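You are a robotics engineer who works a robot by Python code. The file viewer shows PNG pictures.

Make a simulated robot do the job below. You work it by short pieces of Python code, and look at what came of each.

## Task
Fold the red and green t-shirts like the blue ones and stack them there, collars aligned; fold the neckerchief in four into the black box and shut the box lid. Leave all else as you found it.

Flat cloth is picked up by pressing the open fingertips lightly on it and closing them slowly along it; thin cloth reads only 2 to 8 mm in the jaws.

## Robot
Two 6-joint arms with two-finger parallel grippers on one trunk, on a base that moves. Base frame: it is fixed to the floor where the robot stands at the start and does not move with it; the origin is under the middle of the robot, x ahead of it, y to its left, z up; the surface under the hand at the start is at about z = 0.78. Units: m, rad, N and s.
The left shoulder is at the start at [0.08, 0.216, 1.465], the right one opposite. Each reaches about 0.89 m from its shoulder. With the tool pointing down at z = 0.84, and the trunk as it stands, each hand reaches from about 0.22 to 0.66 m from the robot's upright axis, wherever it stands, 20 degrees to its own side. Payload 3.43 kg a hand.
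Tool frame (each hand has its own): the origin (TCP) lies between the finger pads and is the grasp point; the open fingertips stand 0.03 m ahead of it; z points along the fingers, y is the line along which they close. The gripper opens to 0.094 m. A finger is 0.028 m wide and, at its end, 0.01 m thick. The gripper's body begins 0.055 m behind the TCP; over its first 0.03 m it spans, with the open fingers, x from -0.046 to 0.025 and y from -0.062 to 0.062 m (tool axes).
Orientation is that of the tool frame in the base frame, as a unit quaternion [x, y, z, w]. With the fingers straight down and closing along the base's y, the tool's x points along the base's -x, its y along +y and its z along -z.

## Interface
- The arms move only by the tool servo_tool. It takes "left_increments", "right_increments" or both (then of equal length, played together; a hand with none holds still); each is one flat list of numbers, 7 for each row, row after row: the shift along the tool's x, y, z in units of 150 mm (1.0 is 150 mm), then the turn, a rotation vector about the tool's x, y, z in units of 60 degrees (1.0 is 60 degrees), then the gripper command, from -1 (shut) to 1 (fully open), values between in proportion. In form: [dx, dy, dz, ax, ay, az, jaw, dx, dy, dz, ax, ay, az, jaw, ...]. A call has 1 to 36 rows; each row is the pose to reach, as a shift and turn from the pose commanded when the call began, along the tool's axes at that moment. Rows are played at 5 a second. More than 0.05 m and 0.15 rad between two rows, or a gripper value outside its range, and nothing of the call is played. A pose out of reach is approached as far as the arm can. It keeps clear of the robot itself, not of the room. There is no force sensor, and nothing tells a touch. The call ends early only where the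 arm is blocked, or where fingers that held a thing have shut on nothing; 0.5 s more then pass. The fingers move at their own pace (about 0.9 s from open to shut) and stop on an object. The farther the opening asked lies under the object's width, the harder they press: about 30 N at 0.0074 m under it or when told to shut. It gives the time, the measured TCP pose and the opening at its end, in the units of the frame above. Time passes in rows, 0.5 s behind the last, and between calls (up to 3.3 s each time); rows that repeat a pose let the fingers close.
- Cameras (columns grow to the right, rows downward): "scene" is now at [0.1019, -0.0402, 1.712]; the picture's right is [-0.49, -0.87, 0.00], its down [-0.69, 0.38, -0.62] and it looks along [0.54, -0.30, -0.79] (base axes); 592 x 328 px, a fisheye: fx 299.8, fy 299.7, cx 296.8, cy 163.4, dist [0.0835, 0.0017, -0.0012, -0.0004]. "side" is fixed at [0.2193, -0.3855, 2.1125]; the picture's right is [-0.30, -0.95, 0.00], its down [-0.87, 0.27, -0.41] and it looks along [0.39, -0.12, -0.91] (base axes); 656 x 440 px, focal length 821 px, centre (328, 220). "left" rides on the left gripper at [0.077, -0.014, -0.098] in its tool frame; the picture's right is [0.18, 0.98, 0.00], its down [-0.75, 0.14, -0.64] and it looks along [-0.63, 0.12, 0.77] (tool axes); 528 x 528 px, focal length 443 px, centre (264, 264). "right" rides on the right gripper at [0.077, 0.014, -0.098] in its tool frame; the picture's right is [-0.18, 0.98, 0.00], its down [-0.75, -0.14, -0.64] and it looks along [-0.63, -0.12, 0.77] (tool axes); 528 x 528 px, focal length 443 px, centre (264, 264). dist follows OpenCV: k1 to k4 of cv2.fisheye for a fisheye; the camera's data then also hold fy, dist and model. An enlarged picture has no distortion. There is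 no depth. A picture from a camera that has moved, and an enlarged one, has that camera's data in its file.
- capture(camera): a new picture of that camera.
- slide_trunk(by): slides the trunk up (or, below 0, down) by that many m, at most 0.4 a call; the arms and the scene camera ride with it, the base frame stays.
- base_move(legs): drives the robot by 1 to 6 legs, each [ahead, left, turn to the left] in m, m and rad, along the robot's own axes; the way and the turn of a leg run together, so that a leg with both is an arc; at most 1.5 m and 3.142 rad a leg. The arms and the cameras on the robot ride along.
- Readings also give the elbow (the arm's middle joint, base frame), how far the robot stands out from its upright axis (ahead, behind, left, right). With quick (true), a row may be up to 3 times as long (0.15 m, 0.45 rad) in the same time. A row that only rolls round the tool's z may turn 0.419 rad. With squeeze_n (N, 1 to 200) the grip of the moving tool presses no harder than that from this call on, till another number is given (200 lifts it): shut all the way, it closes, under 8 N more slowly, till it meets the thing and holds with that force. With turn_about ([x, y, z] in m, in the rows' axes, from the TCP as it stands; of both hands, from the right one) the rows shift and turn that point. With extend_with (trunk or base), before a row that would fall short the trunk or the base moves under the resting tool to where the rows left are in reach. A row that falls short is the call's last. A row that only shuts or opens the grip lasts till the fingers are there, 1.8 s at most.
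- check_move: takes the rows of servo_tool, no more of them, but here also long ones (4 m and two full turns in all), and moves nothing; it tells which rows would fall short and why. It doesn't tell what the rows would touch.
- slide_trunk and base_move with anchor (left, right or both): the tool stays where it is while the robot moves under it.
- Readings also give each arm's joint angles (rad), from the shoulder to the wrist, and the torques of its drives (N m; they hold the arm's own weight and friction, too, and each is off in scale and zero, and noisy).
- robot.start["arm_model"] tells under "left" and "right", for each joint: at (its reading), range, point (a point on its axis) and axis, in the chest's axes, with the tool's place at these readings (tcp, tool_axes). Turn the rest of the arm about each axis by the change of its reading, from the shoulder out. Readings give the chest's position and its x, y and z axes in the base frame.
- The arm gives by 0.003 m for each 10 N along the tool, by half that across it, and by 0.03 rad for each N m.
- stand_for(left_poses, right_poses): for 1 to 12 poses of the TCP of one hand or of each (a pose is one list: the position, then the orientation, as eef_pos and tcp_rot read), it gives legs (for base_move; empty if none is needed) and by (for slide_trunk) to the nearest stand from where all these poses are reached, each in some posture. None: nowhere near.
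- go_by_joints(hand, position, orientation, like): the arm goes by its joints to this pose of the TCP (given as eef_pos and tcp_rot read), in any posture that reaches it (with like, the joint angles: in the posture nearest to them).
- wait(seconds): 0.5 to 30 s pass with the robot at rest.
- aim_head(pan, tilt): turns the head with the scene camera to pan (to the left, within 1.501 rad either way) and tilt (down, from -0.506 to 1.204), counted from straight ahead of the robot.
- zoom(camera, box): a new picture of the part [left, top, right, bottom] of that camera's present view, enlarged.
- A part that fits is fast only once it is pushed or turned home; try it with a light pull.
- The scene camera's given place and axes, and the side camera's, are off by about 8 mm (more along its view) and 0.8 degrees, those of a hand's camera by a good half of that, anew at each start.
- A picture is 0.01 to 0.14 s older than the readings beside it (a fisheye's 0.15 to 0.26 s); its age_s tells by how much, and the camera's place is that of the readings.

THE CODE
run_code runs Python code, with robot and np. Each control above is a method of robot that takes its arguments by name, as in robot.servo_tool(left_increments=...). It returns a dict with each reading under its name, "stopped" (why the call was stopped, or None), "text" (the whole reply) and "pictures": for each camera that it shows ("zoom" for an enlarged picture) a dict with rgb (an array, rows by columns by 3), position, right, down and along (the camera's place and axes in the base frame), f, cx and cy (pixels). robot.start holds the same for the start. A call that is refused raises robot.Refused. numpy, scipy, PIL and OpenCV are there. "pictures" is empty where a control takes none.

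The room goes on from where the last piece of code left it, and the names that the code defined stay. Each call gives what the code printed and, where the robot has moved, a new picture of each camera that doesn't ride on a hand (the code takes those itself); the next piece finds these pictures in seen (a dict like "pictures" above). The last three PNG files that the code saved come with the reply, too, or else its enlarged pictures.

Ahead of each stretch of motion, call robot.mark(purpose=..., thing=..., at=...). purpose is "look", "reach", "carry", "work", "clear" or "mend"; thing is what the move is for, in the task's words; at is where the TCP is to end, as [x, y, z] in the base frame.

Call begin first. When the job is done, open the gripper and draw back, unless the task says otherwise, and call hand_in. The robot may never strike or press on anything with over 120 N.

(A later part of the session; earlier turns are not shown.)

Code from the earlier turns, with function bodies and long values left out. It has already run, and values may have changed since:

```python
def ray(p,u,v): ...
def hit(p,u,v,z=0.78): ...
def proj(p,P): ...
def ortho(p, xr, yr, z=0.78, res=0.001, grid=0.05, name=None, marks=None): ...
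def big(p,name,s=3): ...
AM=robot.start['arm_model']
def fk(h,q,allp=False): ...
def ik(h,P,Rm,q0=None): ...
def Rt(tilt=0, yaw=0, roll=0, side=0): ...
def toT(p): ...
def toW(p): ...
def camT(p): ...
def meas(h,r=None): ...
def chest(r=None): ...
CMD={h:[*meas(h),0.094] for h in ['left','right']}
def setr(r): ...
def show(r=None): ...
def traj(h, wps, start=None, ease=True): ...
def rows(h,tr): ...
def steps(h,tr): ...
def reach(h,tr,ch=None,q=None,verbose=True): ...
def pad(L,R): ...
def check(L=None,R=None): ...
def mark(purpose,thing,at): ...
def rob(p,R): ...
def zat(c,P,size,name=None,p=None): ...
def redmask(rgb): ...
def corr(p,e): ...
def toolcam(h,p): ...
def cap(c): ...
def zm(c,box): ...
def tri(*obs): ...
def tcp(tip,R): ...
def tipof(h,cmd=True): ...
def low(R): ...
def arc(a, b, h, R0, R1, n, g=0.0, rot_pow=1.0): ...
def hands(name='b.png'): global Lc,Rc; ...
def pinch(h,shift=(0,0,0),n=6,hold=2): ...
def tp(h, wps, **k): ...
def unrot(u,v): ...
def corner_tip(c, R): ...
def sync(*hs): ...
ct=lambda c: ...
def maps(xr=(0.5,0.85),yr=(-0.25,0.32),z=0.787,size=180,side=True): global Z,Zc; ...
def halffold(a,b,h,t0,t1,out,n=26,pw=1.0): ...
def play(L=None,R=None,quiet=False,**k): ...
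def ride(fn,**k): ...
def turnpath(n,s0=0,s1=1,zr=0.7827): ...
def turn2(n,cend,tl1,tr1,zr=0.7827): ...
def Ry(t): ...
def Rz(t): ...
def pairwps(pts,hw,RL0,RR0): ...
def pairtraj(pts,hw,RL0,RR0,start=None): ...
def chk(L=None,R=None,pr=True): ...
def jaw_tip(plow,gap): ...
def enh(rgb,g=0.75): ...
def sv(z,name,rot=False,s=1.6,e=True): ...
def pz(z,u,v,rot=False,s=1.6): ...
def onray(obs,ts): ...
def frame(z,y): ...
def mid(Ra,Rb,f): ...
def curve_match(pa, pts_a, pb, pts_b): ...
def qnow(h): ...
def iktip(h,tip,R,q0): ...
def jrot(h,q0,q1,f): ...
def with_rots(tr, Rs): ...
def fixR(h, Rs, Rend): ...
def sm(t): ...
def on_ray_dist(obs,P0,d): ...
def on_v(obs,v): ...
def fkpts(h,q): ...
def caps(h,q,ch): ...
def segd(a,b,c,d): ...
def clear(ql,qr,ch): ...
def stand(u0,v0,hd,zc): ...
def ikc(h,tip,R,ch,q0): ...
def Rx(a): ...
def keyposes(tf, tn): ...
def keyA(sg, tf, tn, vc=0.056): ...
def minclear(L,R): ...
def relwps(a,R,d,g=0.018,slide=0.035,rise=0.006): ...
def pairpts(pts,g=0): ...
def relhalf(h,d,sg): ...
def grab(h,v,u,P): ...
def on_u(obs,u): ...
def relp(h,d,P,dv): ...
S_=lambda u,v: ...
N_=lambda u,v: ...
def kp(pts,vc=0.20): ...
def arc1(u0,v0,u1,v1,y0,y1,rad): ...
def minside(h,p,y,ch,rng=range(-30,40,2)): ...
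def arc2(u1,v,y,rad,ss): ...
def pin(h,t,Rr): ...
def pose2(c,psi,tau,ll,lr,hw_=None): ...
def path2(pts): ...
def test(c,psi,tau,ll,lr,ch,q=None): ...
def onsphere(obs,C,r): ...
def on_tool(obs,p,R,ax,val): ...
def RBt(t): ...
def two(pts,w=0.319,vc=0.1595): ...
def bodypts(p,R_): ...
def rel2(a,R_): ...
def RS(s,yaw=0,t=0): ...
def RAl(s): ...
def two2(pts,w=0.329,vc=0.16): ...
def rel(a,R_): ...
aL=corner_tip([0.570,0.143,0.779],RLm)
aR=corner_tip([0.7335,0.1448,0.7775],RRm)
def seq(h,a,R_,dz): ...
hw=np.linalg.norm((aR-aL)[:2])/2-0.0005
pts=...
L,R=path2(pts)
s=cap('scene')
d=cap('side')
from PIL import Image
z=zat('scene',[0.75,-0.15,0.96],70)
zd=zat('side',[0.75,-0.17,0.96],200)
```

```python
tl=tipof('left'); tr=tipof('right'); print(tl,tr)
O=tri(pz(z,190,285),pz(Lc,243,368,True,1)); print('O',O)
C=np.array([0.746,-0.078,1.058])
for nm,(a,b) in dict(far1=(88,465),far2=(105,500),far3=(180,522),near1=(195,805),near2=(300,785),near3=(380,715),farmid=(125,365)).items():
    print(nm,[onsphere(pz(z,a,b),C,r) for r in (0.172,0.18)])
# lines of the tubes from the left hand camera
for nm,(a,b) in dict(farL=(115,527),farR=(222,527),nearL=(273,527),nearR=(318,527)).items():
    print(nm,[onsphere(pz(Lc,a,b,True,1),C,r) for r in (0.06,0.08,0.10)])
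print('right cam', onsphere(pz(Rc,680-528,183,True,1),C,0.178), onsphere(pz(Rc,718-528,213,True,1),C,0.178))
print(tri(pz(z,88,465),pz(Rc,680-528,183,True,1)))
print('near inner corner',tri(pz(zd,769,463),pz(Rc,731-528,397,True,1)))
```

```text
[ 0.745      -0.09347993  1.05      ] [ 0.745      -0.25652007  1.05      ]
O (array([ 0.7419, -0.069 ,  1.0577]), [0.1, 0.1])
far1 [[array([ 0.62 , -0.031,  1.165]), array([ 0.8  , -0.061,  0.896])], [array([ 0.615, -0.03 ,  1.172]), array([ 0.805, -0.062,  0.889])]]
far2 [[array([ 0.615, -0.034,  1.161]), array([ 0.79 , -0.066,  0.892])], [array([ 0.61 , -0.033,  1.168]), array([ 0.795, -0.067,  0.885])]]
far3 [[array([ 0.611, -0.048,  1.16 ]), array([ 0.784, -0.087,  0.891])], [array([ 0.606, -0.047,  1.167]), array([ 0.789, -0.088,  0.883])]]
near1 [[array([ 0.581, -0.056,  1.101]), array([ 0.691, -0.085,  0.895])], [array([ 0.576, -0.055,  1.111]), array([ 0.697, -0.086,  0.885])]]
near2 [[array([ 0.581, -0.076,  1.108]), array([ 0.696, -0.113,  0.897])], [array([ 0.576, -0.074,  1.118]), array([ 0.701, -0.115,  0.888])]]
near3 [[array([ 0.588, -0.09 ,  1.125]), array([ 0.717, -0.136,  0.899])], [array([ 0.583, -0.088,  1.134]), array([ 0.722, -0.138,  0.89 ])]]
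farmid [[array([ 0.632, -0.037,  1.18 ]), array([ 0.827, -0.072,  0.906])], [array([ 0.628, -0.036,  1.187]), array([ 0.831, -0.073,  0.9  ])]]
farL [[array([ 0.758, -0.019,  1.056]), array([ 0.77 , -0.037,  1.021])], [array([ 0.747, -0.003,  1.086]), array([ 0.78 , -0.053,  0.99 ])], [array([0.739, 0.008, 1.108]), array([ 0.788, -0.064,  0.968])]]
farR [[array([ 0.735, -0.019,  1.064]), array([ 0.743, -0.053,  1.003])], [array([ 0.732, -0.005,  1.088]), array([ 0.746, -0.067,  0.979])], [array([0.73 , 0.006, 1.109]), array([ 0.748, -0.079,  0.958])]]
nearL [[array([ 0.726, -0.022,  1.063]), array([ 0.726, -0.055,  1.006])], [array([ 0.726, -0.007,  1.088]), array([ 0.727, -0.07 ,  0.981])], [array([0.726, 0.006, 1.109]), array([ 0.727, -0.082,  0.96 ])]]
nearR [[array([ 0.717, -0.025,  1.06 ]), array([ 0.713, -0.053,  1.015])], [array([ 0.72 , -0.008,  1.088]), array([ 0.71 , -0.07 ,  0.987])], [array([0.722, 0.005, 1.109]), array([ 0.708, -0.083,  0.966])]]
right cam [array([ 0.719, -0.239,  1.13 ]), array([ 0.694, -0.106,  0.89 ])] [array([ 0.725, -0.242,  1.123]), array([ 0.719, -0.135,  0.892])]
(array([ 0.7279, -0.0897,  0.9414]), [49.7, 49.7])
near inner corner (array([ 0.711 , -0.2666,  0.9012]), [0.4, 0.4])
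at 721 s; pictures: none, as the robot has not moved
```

```python
print(np.round(qnow('left'),2),np.round(qnow('right'),2))
for h in ('left','right'): print([np.round(j['range'],2).tolist() for j in robot.start['arm_model'][h]['joints']] if 'joints' in robot.start['arm_model'][h] else robot.start['arm_model'][h].keys())
pts=[(0.53,1.06),(0.575,1.005),(0.64,0.965),(0.70,0.92),(0.76,0.875),(0.81,0.84),(0.838,0.817)]
for zc in (1.493,1.45,1.41,1.37,1.333):
    ch=stand(0.146,-0.168,0,zc); print('trunk',zc)
    for u,zz in pts:
        ok=[]
        for tau in (-10,0,5,10,15,20,25,30,35,40):
            (a,A),(b,B)=pose2([u,-0.395,zz],0,tau,20,24)
            ql,e1=ikc('left',a,A,ch,qnow('left')); qr,e2=ikc('right',b,B,ch,qnow('right'))
            if max(e1,e2)<0.002: ok.append((tau,round(clear(ql,qr,ch),2)))
        print('  ',u,zz,ok)
```

```text
[-0.46  0.7   0.    1.1   0.33 -1.63 -1.06] [-0.04  0.5   0.    1.44 -0.42 -1.92 -1.68]
dict_keys(['at', 'range', 'point', 'axis', 'slides', 'tcp', 'tool_axes'])
dict_keys(['at', 'range', 'point', 'axis', 'slides', 'tcp', 'tool_axes'])
trunk 1.493
   0.53 1.06 [(10, np.float64(0.03)), (15, np.float64(0.03)), (20, np.float64(0.03)), (25, np.float64(0.03)), (30, np.float64(0.03)), (35, np.float64(0.03)), (40, np.float64(0.03))]
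   0.575 1.005 [(0, np.float64(0.03)), (5, np.float64(0.03)), (10, np.float64(0.03)), (15, np.float64(0.03)), (20, np.float64(0.03)), (25, np.float64(0.03)), (30, np.float64(0.03)), (35, np.float64(0.03)), (40, np.float64(0.03))]
   0.64 0.965 [(-10, np.float64(0.03)), (0, np.float64(0.03)), (5, np.float64(0.03)), (10, np.float64(0.03)), (15, np.float64(0.03)), (20, np.float64(0.03)), (25, np.float64(0.03)), (30, np.float64(0.03)), (35, np.float64(0.03)), (40, np.float64(0.03))]
   0.7 0.92 [(-10, np.float64(0.03)), (0, np.float64(0.03)), (5, np.float64(0.03)), (10, np.float64(0.03)), (15, np.float64(0.03)), (20, np.float64(0.03)), (25, np.float64(0.03)), (30, np.float64(0.03)), (35, np.float64(0.03)), (40, np.float64(0.03))]
   0.76 0.875 [(15, np.float64(0.03)), (20, np.float64(0.03)), (25, np.float64(0.03)), (30, np.float64(0.03)), (35, np.float64(0.03)), (40, np.float64(0.03))]
   0.81 0.84 []
   0.838 0.817 []
trunk 1.45
   0.53 1.06 [(15, np.float64(0.03)), (20, np.float64(0.03)), (25, np.float64(0.03)), (30, np.float64(0.03)), (35, np.float64(0.03)), (40, np.float64(0.03))]
   0.575 1.005 [(5, np.float64(0.03)), (10, np.float64(0.03)), (15, np.float64(0.03)), (20, np.float64(0.03)), (25, np.float64(0.03)), (30, np.float64(0.03)), (35, np.float64(0.03)), (40, np.float64(0.03))]
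   0.64 0.965 [(0, np.float64(0.03)), (5, np.float64(0.03)), (10, np.float64(0.03)), (15, np.float64(0.03)), (20, np.float64(0.03)), (25, np.float64(0.03)), (30, np.float64(0.03)), (35, np.float64(0.03)), (40, np.float64(0.03))]
   0.7 0.92 [(-10, np.float64(0.03)), (0, np.float64(0.03)), (5, np.float64(0.03)), (10, np.float64(0.03)), (15, np.float64(0.03)), (20, np.float64(0.03)), (25, np.float64(0.03)), (30, np.float64(0.03)), (35, np.float64(0.03)), (40, np.float64(0.03))]
   0.76 0.875 [(5, np.float64(0.03)), (10, np.float64(0.03)), (15, np.float64(0.03)), (20, np.float64(0.03)), (25, np.float64(0.03)), (30, np.float64(0.03)), (35, np.float64(0.03)), (40, np.float64(0.03))]
   0.81 0.84 [(40, np.float64(0.03))]
   0.838 0.817 []
trunk 1.41
   0.53 1.06 []
   0.575 1.005 [(15, np.float64(0.03)), (20, np.float64(0.03)), (25, np.float64(0.03)), (30, np.float64(0.03)), (35, np.float64(0.03)), (40, np.float64(0.03))]
   0.64 0.965 [(5, np.float64(0.03)), (10, np.float64(0.03)), (15, np.float64(0.03)), (20, np.float64(0.03)), (25, np.float64(0.03)), (30, np.float64(0.03)), (35, np.float64(0.03)), (40, np.float64(0.03))]
   0.7 0.92 [(-10, np.float64(0.03)), (0, np.float64(0.03)), (5, np.float64(0.03)), (10, np.float64(0.03)), (15, np.float64(0.03)), (20, np.float64(0.03)), (25, np.float64(0.03)), (30, np.float64(0.03)), (35, np.float64(0.03)), (40, np.float64(0.03))]
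   0.76 0.875 [(0, np.float64(0.03)), (5, np.float64(0.03)), (10, np.float64(0.03)), (15, np.float64(0.03)), (20, np.float64(0.03)), (25, np.float64(0.03)), (30, np.float64(0.03)), (35, np.float64(0.03)), (40, np.float64(0.03))]
   0.81 0.84 [(20, np.float64(0.03)), (25, np.float64(0.03)), (30, np.float64(0.03)), (35, np.float64(0.03)), (40, np.float64(0.03))]
   0.838 0.817 []
trunk 1.37
   0.53 1.06 []
   0.575 1.005 [(20, np.float64(0.03)), (25, np.float64(0.03)), (30, np.float64(0.03)), (35, np.float64(0.03)), (40, np.float64(0.03))]
   0.64 0.965 [(10, np.float64(0.03)), (15, np.float64(0.03)), (20, np.float64(0.03)), (25, np.float64(0.03)), (30, np.float64(0.03)), (35, np.float64(0.03)), (40, np.float64(0.03))]
   0.7 0.92 [(0, np.float64(0.03)), (5, np.float64(0.03)), (10, np.float64(0.03)), (15, np.float64(0.03)), (20, np.float64(0.03)), (25, np.float64(0.03)), (30, np.float64(0.03)), (35, np.float64(0.03)), (40, np.float64(0.03))]
   0.76 0.875 [(0, np.float64(0.03)), (5, np.float64(0.03)), (10, np.float64(0.03)), (15, np.float64(0.03)), (20, np.float64(0.03)), (25, np.float64(0.03)), (30, np.float64(0.03)), (35, np.float64(0.03)), (40, np.float64(0.03))]
   0.81 0.84 [(15, np.float64(0.03)), (20, np.float64(0.03)), (25, np.float64(0.03)), (30, np.float64(0.03)), (35, np.float64(0.03)), (40, np.float64(0.03))]
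   0.838 0.817 [(30, np.float64(0.03)), (35, np.float64(0.03)), (40, np.float64(0.03))]
trunk 1.333
   0.53 1.06 []
   0.575 1.005 [(30, np.float64(0.03)), (35, np.float64(0.03))]
   0.64 0.965 [(20, np.float64(0.03)), (25, np.float64(0.03)), (30, np.float64(0.03)), (35, np.float64(0.03)), (40, np.float64(0.03))]
   0.7 0.92 [(5, np.float64(0.03)), (10, np.float64(0.03)), (15, np.float64(0.03)), (20, np.float64(0.03)), (25, np.float64(0.03)), (30, np.float64(0.03)), (35, np.float64(0.03)), (40, np.float64(0.03))]
   0.76 0.875 [(-10, np.float64(0.03)), (0, np.float64(0.03)), (5, np.float64(0.03)), (10, np.float64(0.03)), (15, np.float64(0.03)), (20, np.float64(0.03)), (25, np.float64(0.03)), (30, np.float64(0.03)), (35, np.float64(0.03)), (40, np.float64(0.03))]
   0.81 0.84 [(10, np.float64(0.03)), (15, np.float64(0.03)), (20, np.float64(0.03)), (25, np.float64(0.03)), (30, np.float64(0.03)), (35, np.float64(0.03)), (40, np.float64(0.03))]
   0.838 0.817 [(20, np.float64(0.03)), (25, np.float64(0.03)), (30, np.float64(0.03)), (35, np.float64(0.03)), (40, np.float64(0.03))]
at 721 s; pictures: none, as the robot has not moved
```

```python
mark('carry','neckerchief',[0.745,-0.28,1.08])
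r=ride(robot.base_move,legs=[[0.0,-0.198,0.0]]); show()
print(tipof('left'),tipof('right'))
z=zat('scene',[0.75,-0.35,0.96],75); sv(z,'a.png')
zd=zat('side',[0.72,-0.38,0.92],240); sv(zd,'c.png'); hands()
```

```text
left at [ 0.7452 -0.2816  1.0822] off cmd [0. 0. 0.] rot err [-1.1  0.5  0.1] gap 0.002 tq [3.13, 21.81, -0.63, 6.92, 0.3, -0.03, 0.23]
right at [ 0.7419 -0.4442  1.0811] off cmd [0. 0. 0.] rot err [-0.6  0.  -0.5] gap 0.0025 tq [-0.66, 16.51, -0.09, 7.68, -0.41, 0.02, 0.05]
stopped None | chest [ 0.147 -0.169  1.493] clock 723.3
[ 0.74515576 -0.2918444   1.05399009] [ 0.74184694 -0.4554372   1.05326056]
at 724 s; pictures: scene, side, a.png, c.png, b.png
```

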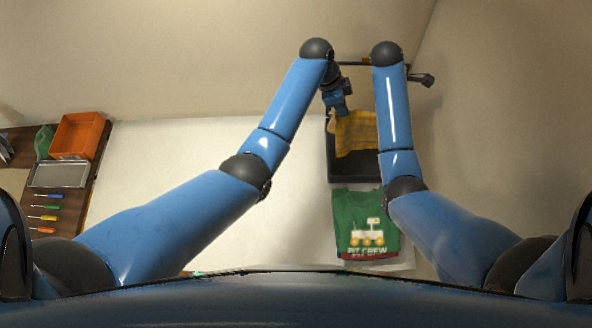

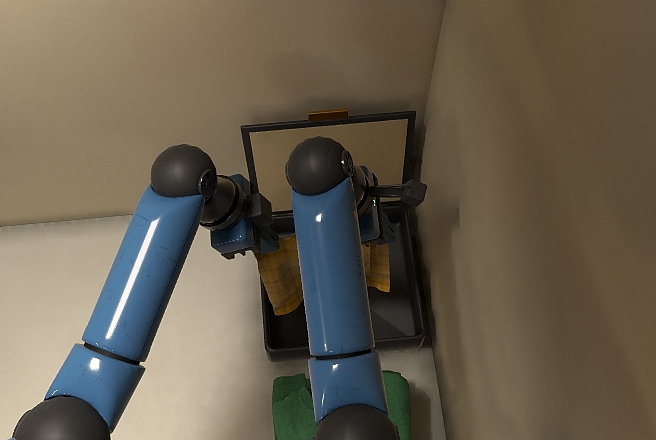

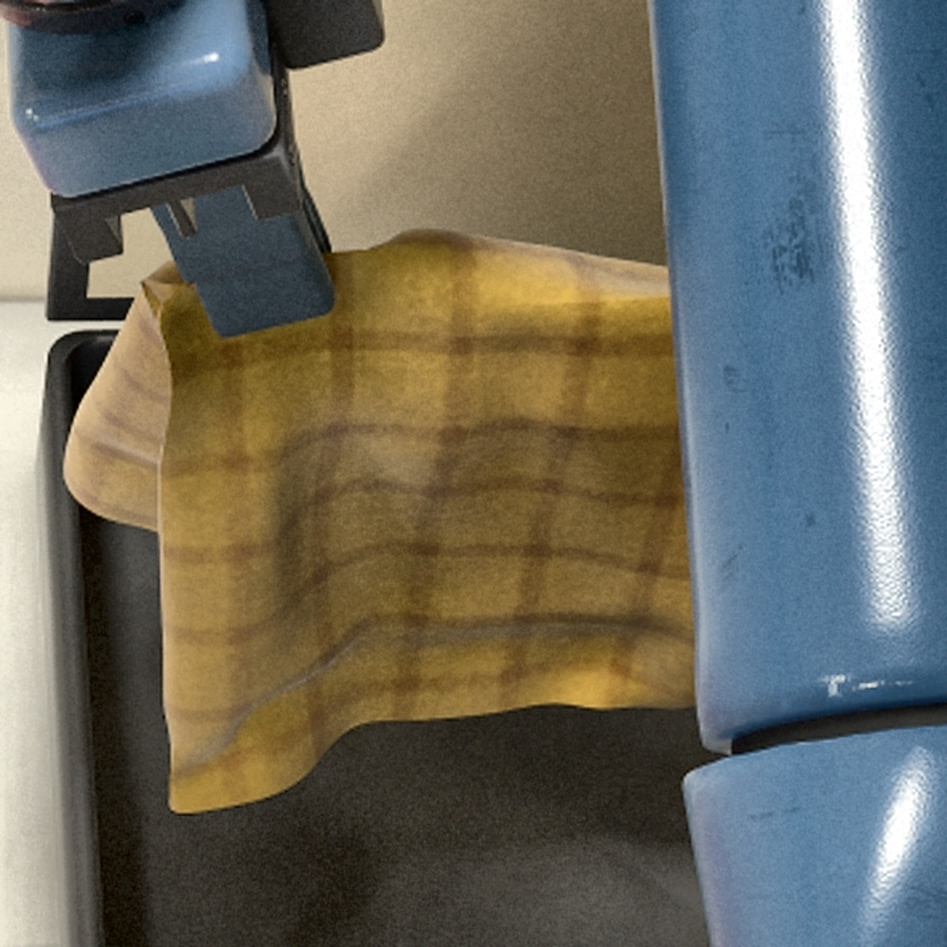

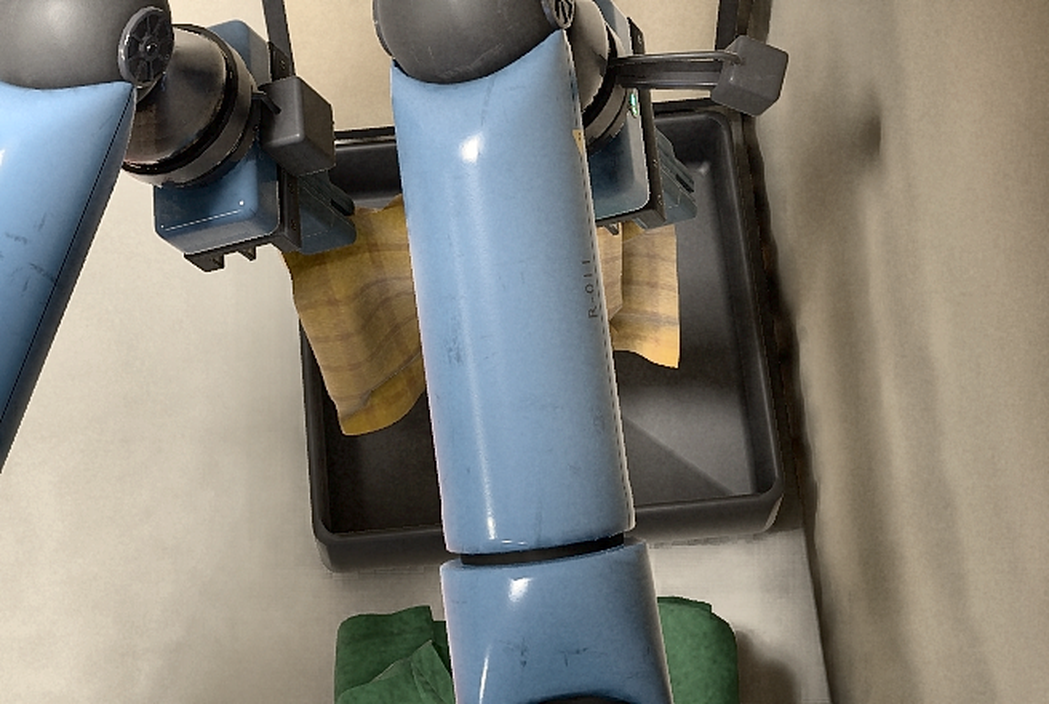

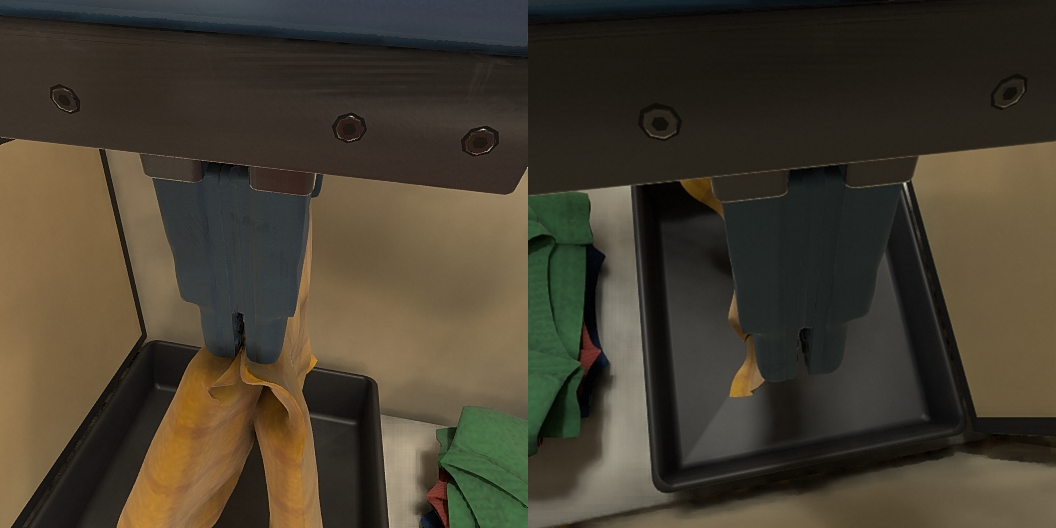

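```python
print('near tube end',tri(pz(zd,345,433),pz(z,175,812)))
print('near inner corner',tri(pz(zd,678,368),pz(Rc,731-528,397,True,1)))
ch=chest()
for u,zz,tau in [(0.58,1.05,4),(0.58,1.05,6),(0.57,1.05,6),(0.57,1.05,8),(0.56,1.05,8),(0.56,1.04,6),(0.56,1.02,4),(0.57,1.005,2)]:
    test([u,-0.392,zz],0,tau,20,23,ch)
print(AM['left']['range'],AM['right']['range'])
L,R=path2([([0.66,-0.385,1.056],0,2,20,23,4),([0.57,-0.392,1.052],0,7,20,23,5)])
chk(L,R); minclear(L,R)
# shirt stack's front edge and top
print([hit(Rc,*pz(Rc,a-528,b,True,1)[1:],z=zz).round(3) for a,b,zz in [(592,200,0.86),(592,243,0.86),(584,330,0.85),(580,435,0.86),(607,255,0.79),(608,362,0.79)]])
```

```text
near tube end (array([ 0.6985, -0.2797,  0.8814]), [0.6, 0.6])
near inner corner (array([ 0.7114, -0.4612,  0.8986]), [1.2, 1.2])
[ 0.58  -0.392  1.05 ] 0 4 | [-0.69  0.29  0.    1.77  0.23 -1.77 -0.82] 0.0 | [-0.01  0.02  0.    2.09 -0.45 -1.99 -1.76] 0.0043 clear 0.036
[ 0.58  -0.392  1.05 ] 0 6 | [-0.7   0.27  0.    1.79  0.2  -1.75 -0.82] 0.0 | [-0.01  0.01  0.    2.11 -0.44 -1.98 -1.75] 0.0 clear 0.037
[ 0.57  -0.392  1.05 ] 0 6 | [-0.71  0.25  0.    1.82  0.2  -1.75 -0.81] 0.0 | [-0.01 -0.02  0.    2.14 -0.44 -1.98 -1.75] 0.0 clear 0.037
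[ 0.57  -0.392  1.05 ] 0 8 | [-0.72  0.24  0.    1.83  0.17 -1.73 -0.81] 0.0 | [-0.01 -0.04  0.    2.16 -0.44 -1.95 -1.73] 0.0 clear 0.037
[ 0.56  -0.392  1.05 ] 0 8 | [-0.74  0.22  0.    1.86  0.17 -1.74 -0.8 ] 0.0 | [-0.01 -0.06  0.    2.19 -0.44 -1.95 -1.73] 0.0 clear 0.037
[ 0.56  -0.392  1.04 ] 0 6 | [-0.73  0.22  0.    1.82  0.19 -1.73 -0.8 ] 0.0 | [-0.01 -0.05  0.    2.15 -0.44 -1.96 -1.74] 0.0 clear 0.037
[ 0.56  -0.392  1.02 ] 0 4 | [-0.72  0.22  0.    1.76  0.22 -1.69 -0.81] 0.0 | [-0.01 -0.05  0.    2.08 -0.43 -1.93 -1.72] 0.0 clear 0.037
[ 0.57  -0.392  1.005] 0 2 | [-0.69  0.25  0.    1.68  0.25 -1.67 -0.83] 0.0 | [-0.01 -0.02  0.    2.   -0.43 -1.91 -1.72] 0.0 clear 0.037
[[-1.8675, 1.8675], [-1.15192, 2.16421], [0.0, 0.0], [0.03491, 2.56563], [-2.86234, 2.86234], [-2.00713, 2.00713], [-3.00197, 3.00197]] [[-1.8675, 1.8675], [-1.15192, 2.16421], [0.0, 0.0], [0.03491, 2.56563], [-2.86234, 2.86234], [-2.00713, 2.00713], [-3.00197, 3.00197]]
every row is in reach
clear [0.04 0.04 0.04 0.04 0.04 0.04 0.04 0.04 0.04] ik 0.0045
[array([ 0.619, -0.29 ,  0.86 ]), array([ 0.618, -0.328,  0.86 ]), array([ 0.606, -0.393,  0.85 ]), array([ 0.604, -0.468,  0.86 ]), array([ 0.608, -0.312,  0.79 ]), array([ 0.604, -0.411,  0.79 ])]
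at 724 s; pictures: scene, side
```

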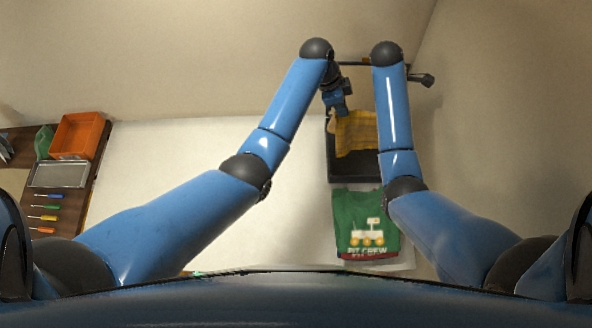

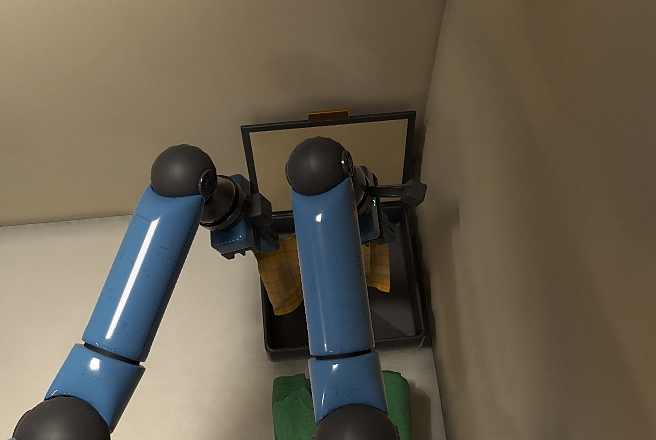

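```python
hw=0.0817
L,R=path2([([0.66,-0.383,1.064],0,4,20,23,4),([0.563,-0.392,1.06],0,9,20,23,6)])
if chk(L,R):
    mark('carry','neckerchief',[0.56,-0.30,1.09])
    play(L,R)
    z=zat('scene',[0.58,-0.36,0.95],85); sv(z,'a.png')
    zd=zat('side',[0.60,-0.36,0.92],240); sv(zd,'c.png'); hands()
```

```text
every row is in reach
left at [ 0.5587 -0.2979  1.09  ] off cmd [0.2 2.1 2.2] rot err [-1.1  0.5 -0.1] gap 0.002 tq [3.57, 13.36, -0.07, 6.72, 0.33, 0.2, 0.17]
right at [ 0.5586 -0.4582  1.0883] off cmd [-0.   3.8  1. ] rot err [-0.5  0.1 -0.4] gap 0.0025 tq [-0.34, 7.04, -0.04, 6.99, -0.36, 0.34, 0.02]
stopped None | chest [ 0.147 -0.166  1.493] clock 726.2
at 727 s; pictures: scene, side, a.png, c.png, b.png
```

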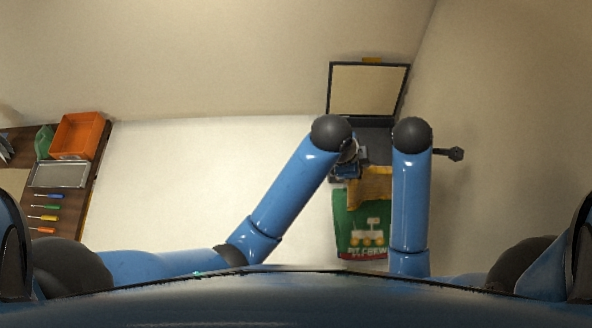

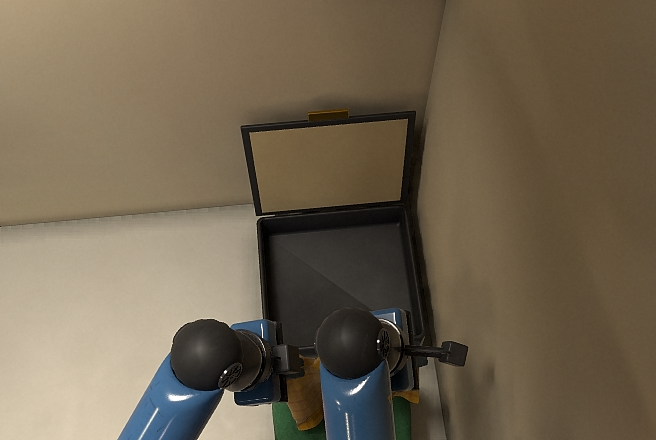

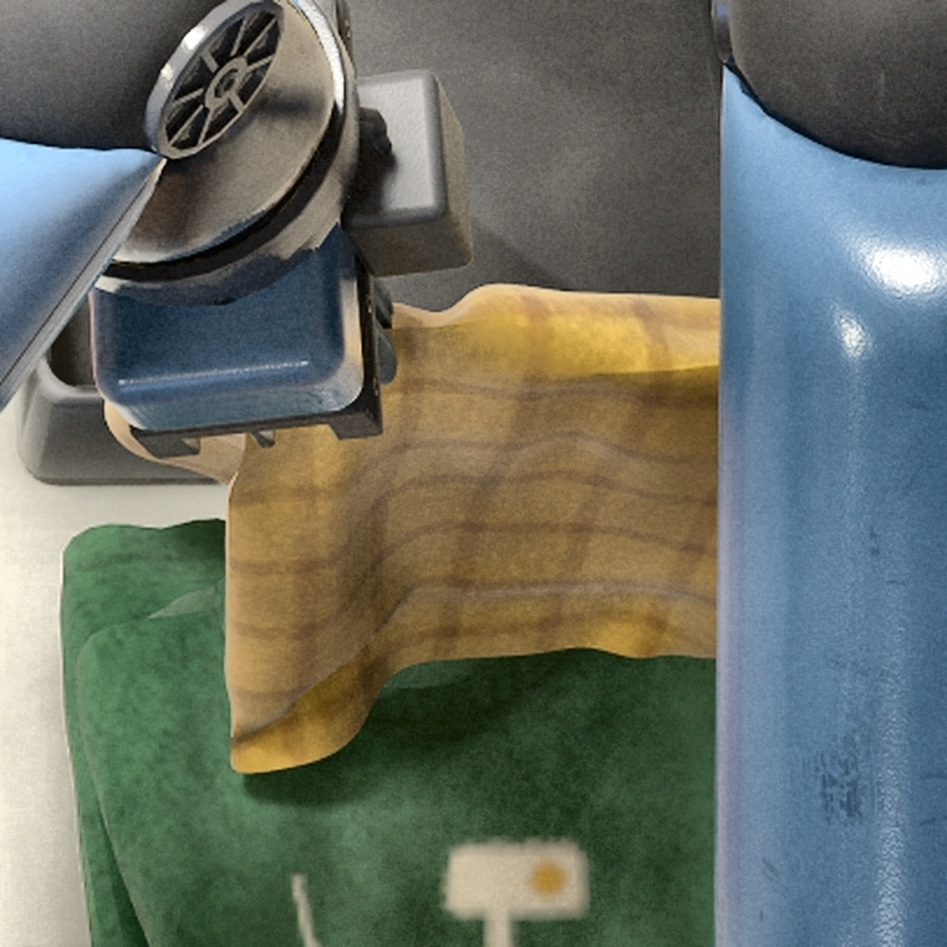

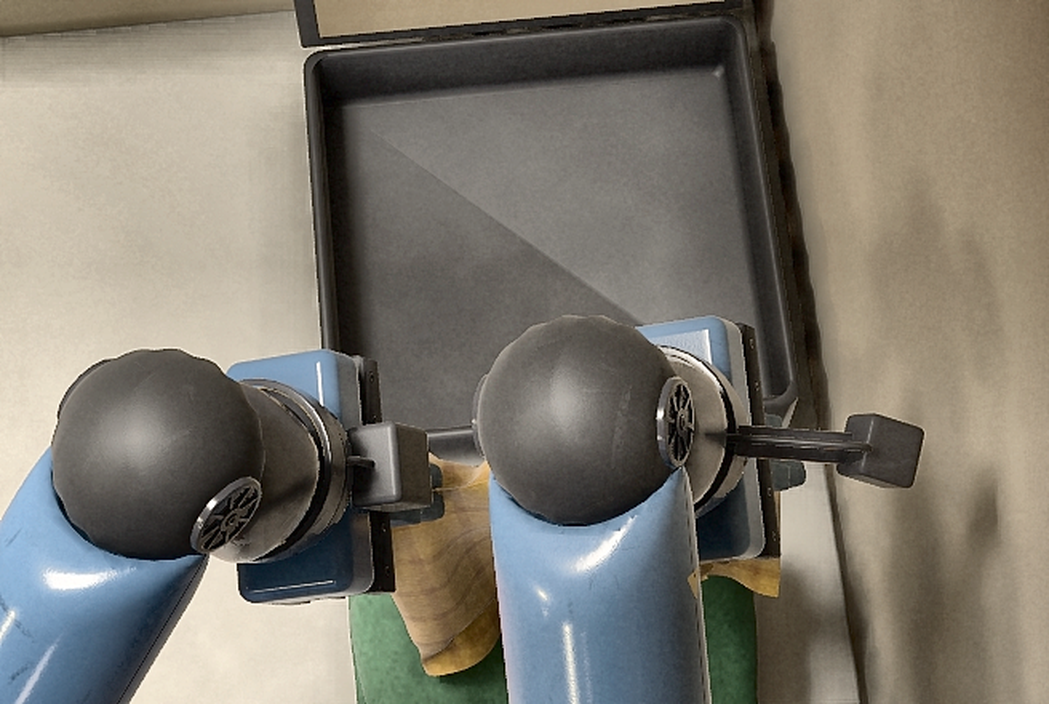

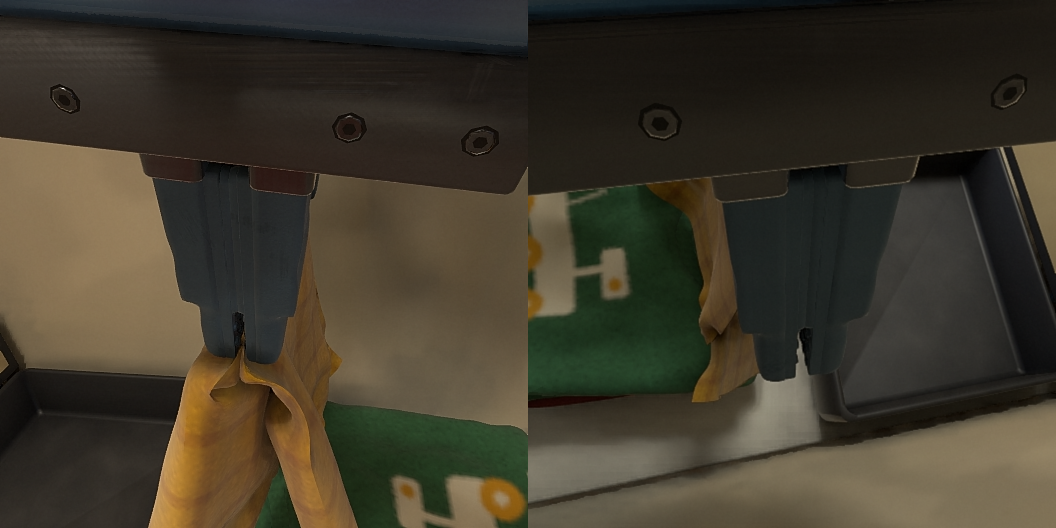

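```python
print(tipof('left'),tipof('right'))
C=np.array([0.563,-0.293,1.069])
for nm,(a,b) in dict(far1=(105,412),far2=(140,455),far3=(225,482),near1=(235,770)).items():
    print(nm,[onsphere(pz(z,a,b),C,r)[1] for r in (0.172,0.18)])
print('near tube end',tri(pz(zd,425,672),pz(z,235,770)))
print('near inner corner',tri(pz(zd,778,597),pz(Rc,693-528,402,True,1)))
print('rim',hit(*pz(z,60,388),z=0.847),hit(*pz(z,35,482),z=0.78))
```

```text
[ 0.563  -0.3103  1.06  ] [ 0.563  -0.4737  1.06  ]
far1 [array([ 0.617, -0.272,  0.907]), array([ 0.62 , -0.273,  0.899])]
far2 [array([ 0.605, -0.282,  0.903]), array([ 0.608, -0.283,  0.895])]
far3 [array([ 0.597, -0.306,  0.901]), array([ 0.6  , -0.307,  0.894])]
near1 [array([ 0.51 , -0.302,  0.906]), array([ 0.513, -0.303,  0.896])]
near tube end (array([ 0.5147, -0.3025,  0.8955]), [1.6, 1.6])
near inner corner (array([ 0.533 , -0.4812,  0.9084]), [1.3, 1.3])
rim [ 0.65201318 -0.26674739  0.847     ] [ 0.649091   -0.26462082  0.78      ]
at 727 s; pictures: none, as the robot has not moved
```

```python
L,R=path2([([0.573,-0.397,1.026],0,9,20,24,3),([0.585,-0.398,0.999],0,9,20,24,3),([0.63,-0.398,0.97],0,10,20,24,3),([0.69,-0.398,0.935],0,12,20,24,5)])
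print(test([0.69,-0.398,0.935],0,12,20,24,stand(0.147,-0.167,0,1.333)) and '')
if chk(L,R) and minclear(L,R)>0.01:
    mark('carry','neckerchief',[0.685,-0.305,0.96])
    play(L,R)
    z=zat('scene',[0.64,-0.36,0.88],75); sv(z,'a.png')
    zd=zat('side',[0.64,-0.37,0.88],240); sv(zd,'c.png'); hands()
```

```text
[ 0.69  -0.398  0.935] 0 12 | [-0.6   0.51  0.    1.56  0.17 -1.69 -0.96] 0.0 | [ 0.    0.28  0.    1.89 -0.45 -1.93 -1.74] 0.0 clear 0.033

every row is in reach
clear [0.04 0.03 0.03 0.03 0.03 0.03 0.03 0.03 0.03 0.03 0.03 0.03 0.03 0.03] ik 0.0
left at [ 0.6829 -0.3063  0.9639] off cmd [-1.2 -0.3  1.3] rot err [-1.1  0.6  0.1] gap 0.002 tq [2.42, 16.95, -0.23, 7.83, 0.24, 0.16, 0.23]
right at [ 0.6839 -0.4659  0.9627] off cmd [-0.5  1.6  0.9] rot err [-0.5 -0.  -0.5] gap 0.0025 tq [-0.69, 11.39, -0.09, 8.09, -0.47, 0.18, 0.01]
stopped None | chest [ 0.147 -0.166  1.493] clock 730.3
at 730 s; pictures: scene, side, a.png, c.png, b.png
```

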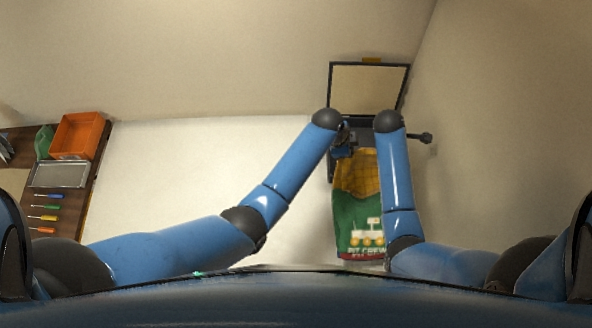

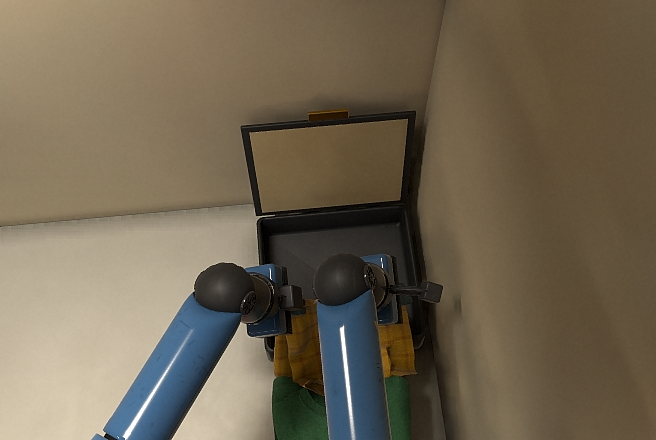

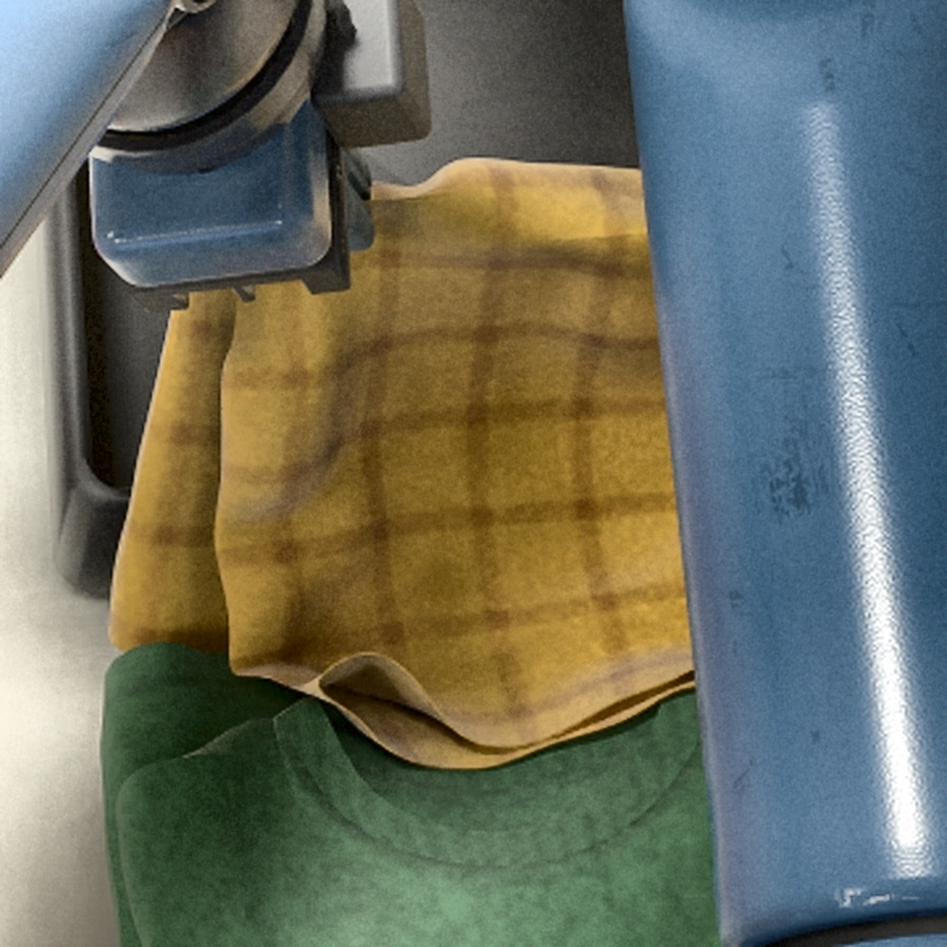

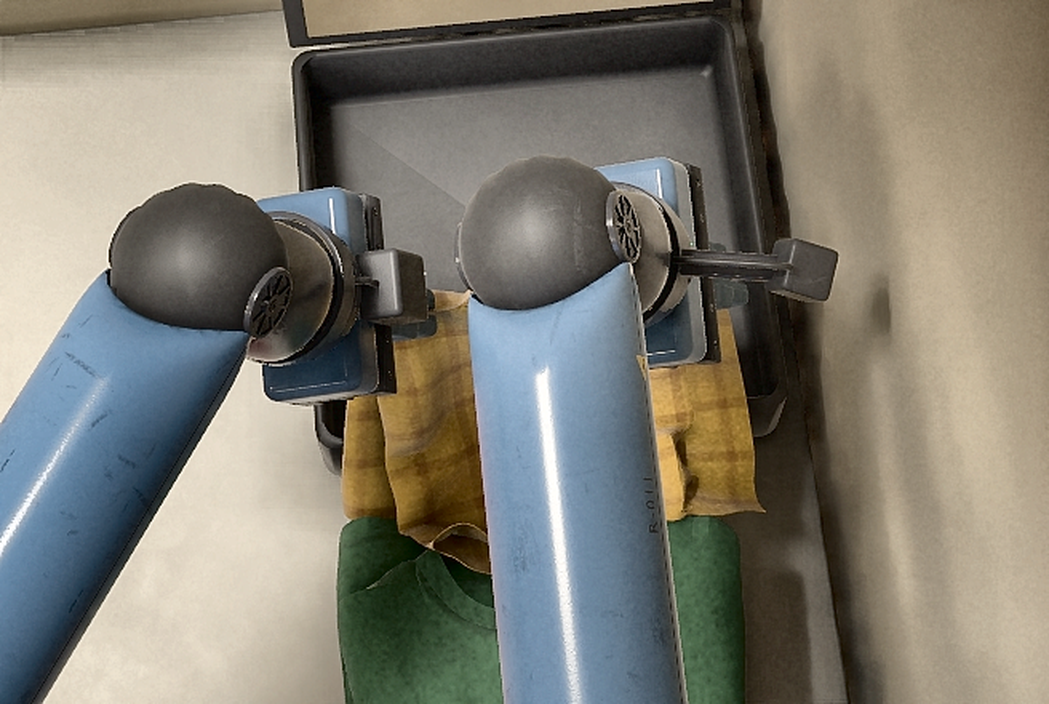

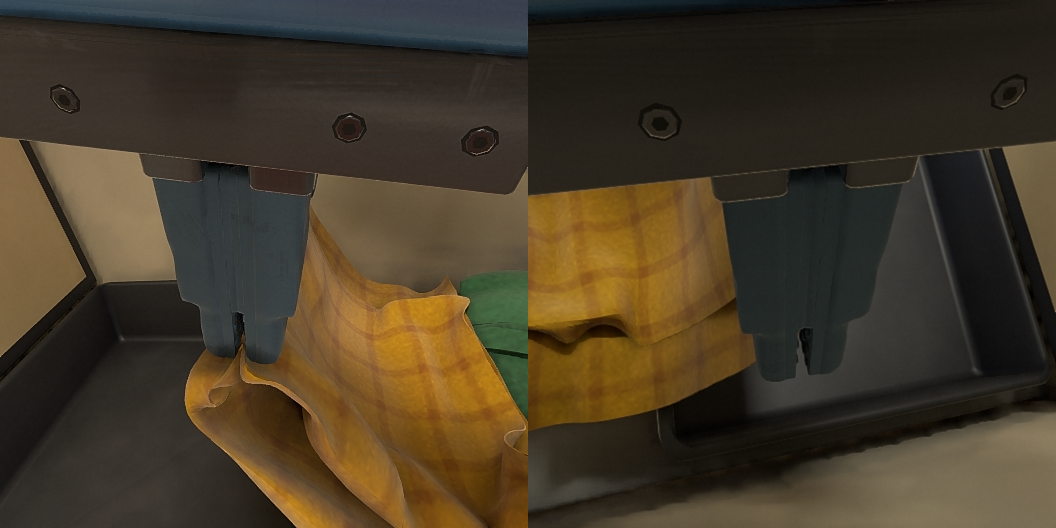

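```python
print('near tube end',tri(pz(zd,400,535),pz(z,232,668)))
print('far tube end',tri(pz(zd,343,515),pz(z,112,640)))
print('near inner corner',tri(pz(zd,766,512),pz(Lc,448,280,True,1)))
print('near outer corner',tri(pz(zd,668,520),pz(Lc,468,298,True,1)))
zd2=zat('side',[0.63,-0.46,0.86],90); sv(zd2,'a.png')
zl=zm('left',[0,130,260,390]); sv(zl,'c.png',True,1.8)
zr=zm('right',[280,60,528,308]); sv(zr,'b.png',True,1.8)
```

```text
near tube end (array([ 0.596 , -0.2985,  0.8537]), [1.0, 1.0])
far tube end (array([ 0.6141, -0.2689,  0.8315]), [0.2, 0.2])
near inner corner (array([ 0.5891, -0.493 ,  0.8509]), [0.9, 0.9])
near outer corner (array([ 0.5868, -0.4397,  0.8684]), [0.4, 0.4])
at 730 s; pictures: a.png, c.png, b.png
```

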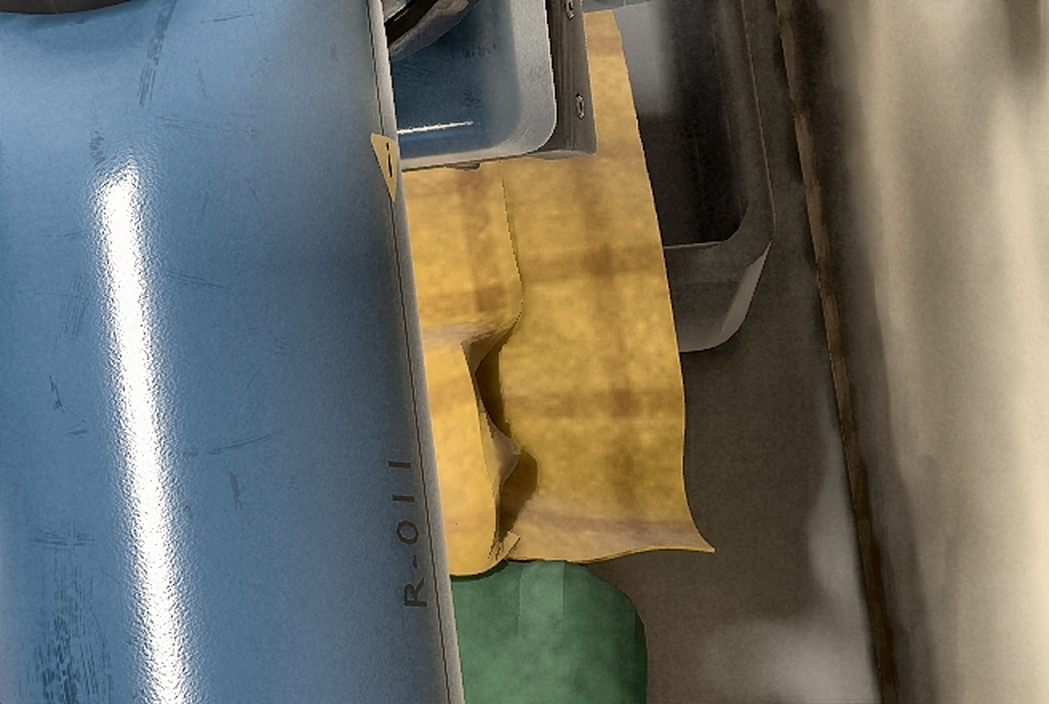

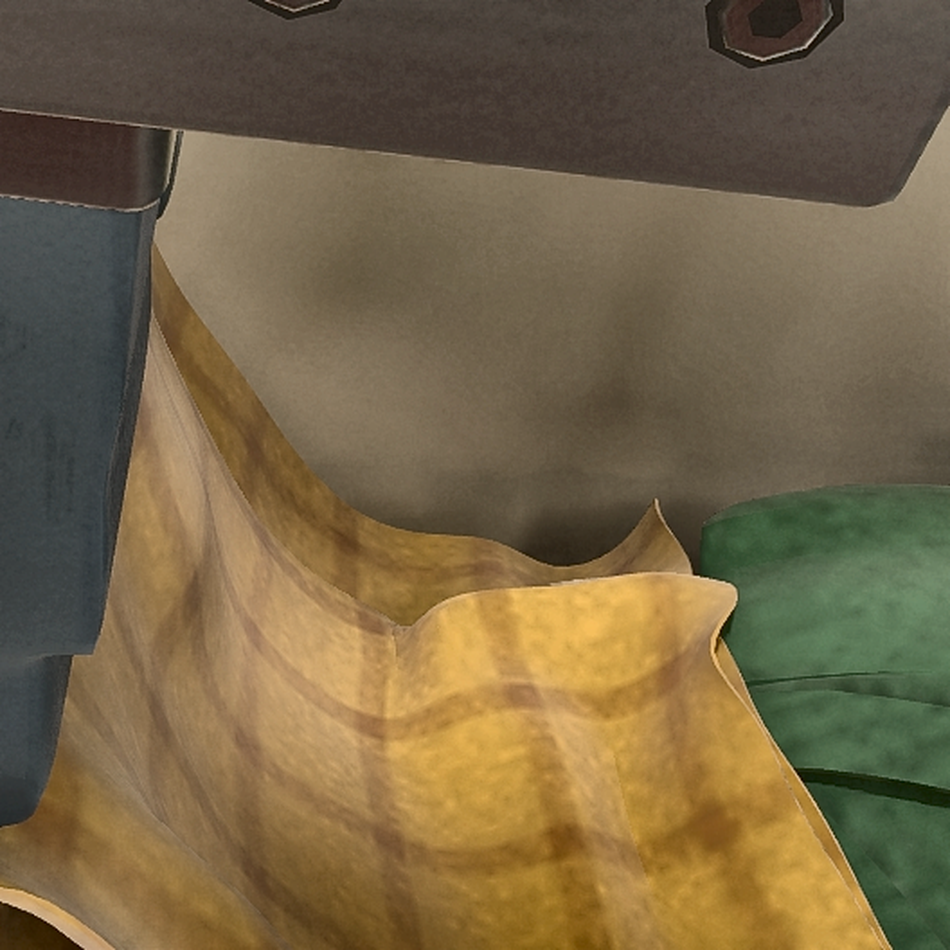

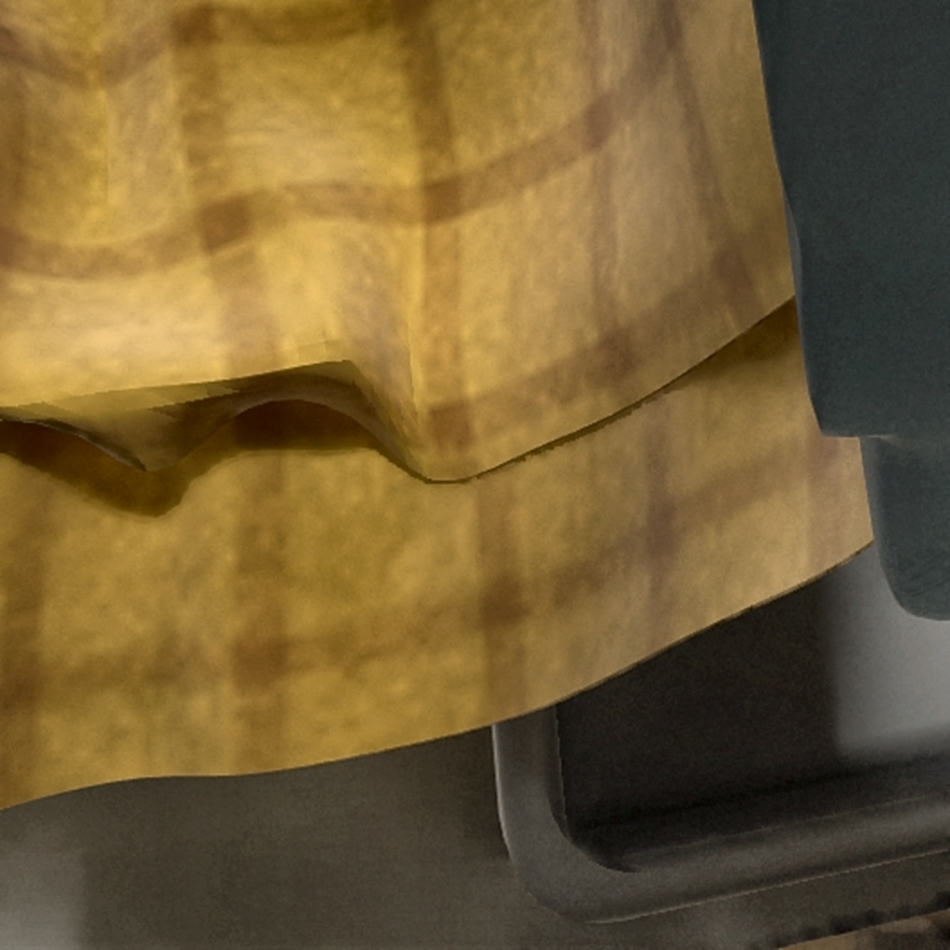

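```python
mark('carry','neckerchief',[0.685,-0.305,0.96])
old={h:[CMD[h][0].copy(),CMD[h][1].copy(),CMD[h][2]] for h in CMD}
r=ride(robot.slide_trunk,by=-0.16,anchor='both'); show(); print(r['stopped'],tipof('left'),tipof('right'))
pts=[([0.735,-0.401,0.897],0,15,20,24,4),([0.775,-0.401,0.866],0,18,19,24,3),([0.81,-0.401,0.838],0,20,18,24,4),([0.836,-0.401,0.818],0,21,17,24,4)]
L,R=path2(pts); chk(L,R); minclear(L,R)
hands()
```

```text
left at [ 0.6833 -0.3061  0.9647] off cmd [0. 0. 0.] rot err [-1.2  0.6  0.1] gap 0.002 tq [3.22, 18.34, -0.03, 7.07, 0.32, 0.29, 0.24]
right at [ 0.6839 -0.466   0.9631] off cmd [0. 0. 0.] rot err [-0.5 -0.  -0.5] gap 0.0025 tq [-0.34, 13.18, -0.02, 6.9, -0.36, 0.41, 0.08]
stopped None | chest [ 0.147 -0.166  1.334] clock 733.3
None [ 0.68912129 -0.31637509  0.93712465] [ 0.68956895 -0.4781714   0.93628888]
every row is in reach
clear [0.03 0.03 0.03 0.03 0.03 0.03 0.03 0.03 0.03 0.03 0.03 0.03 0.02 0.02
 0.02] ik 0.0
at 733 s; pictures: scene, side, b.png
```

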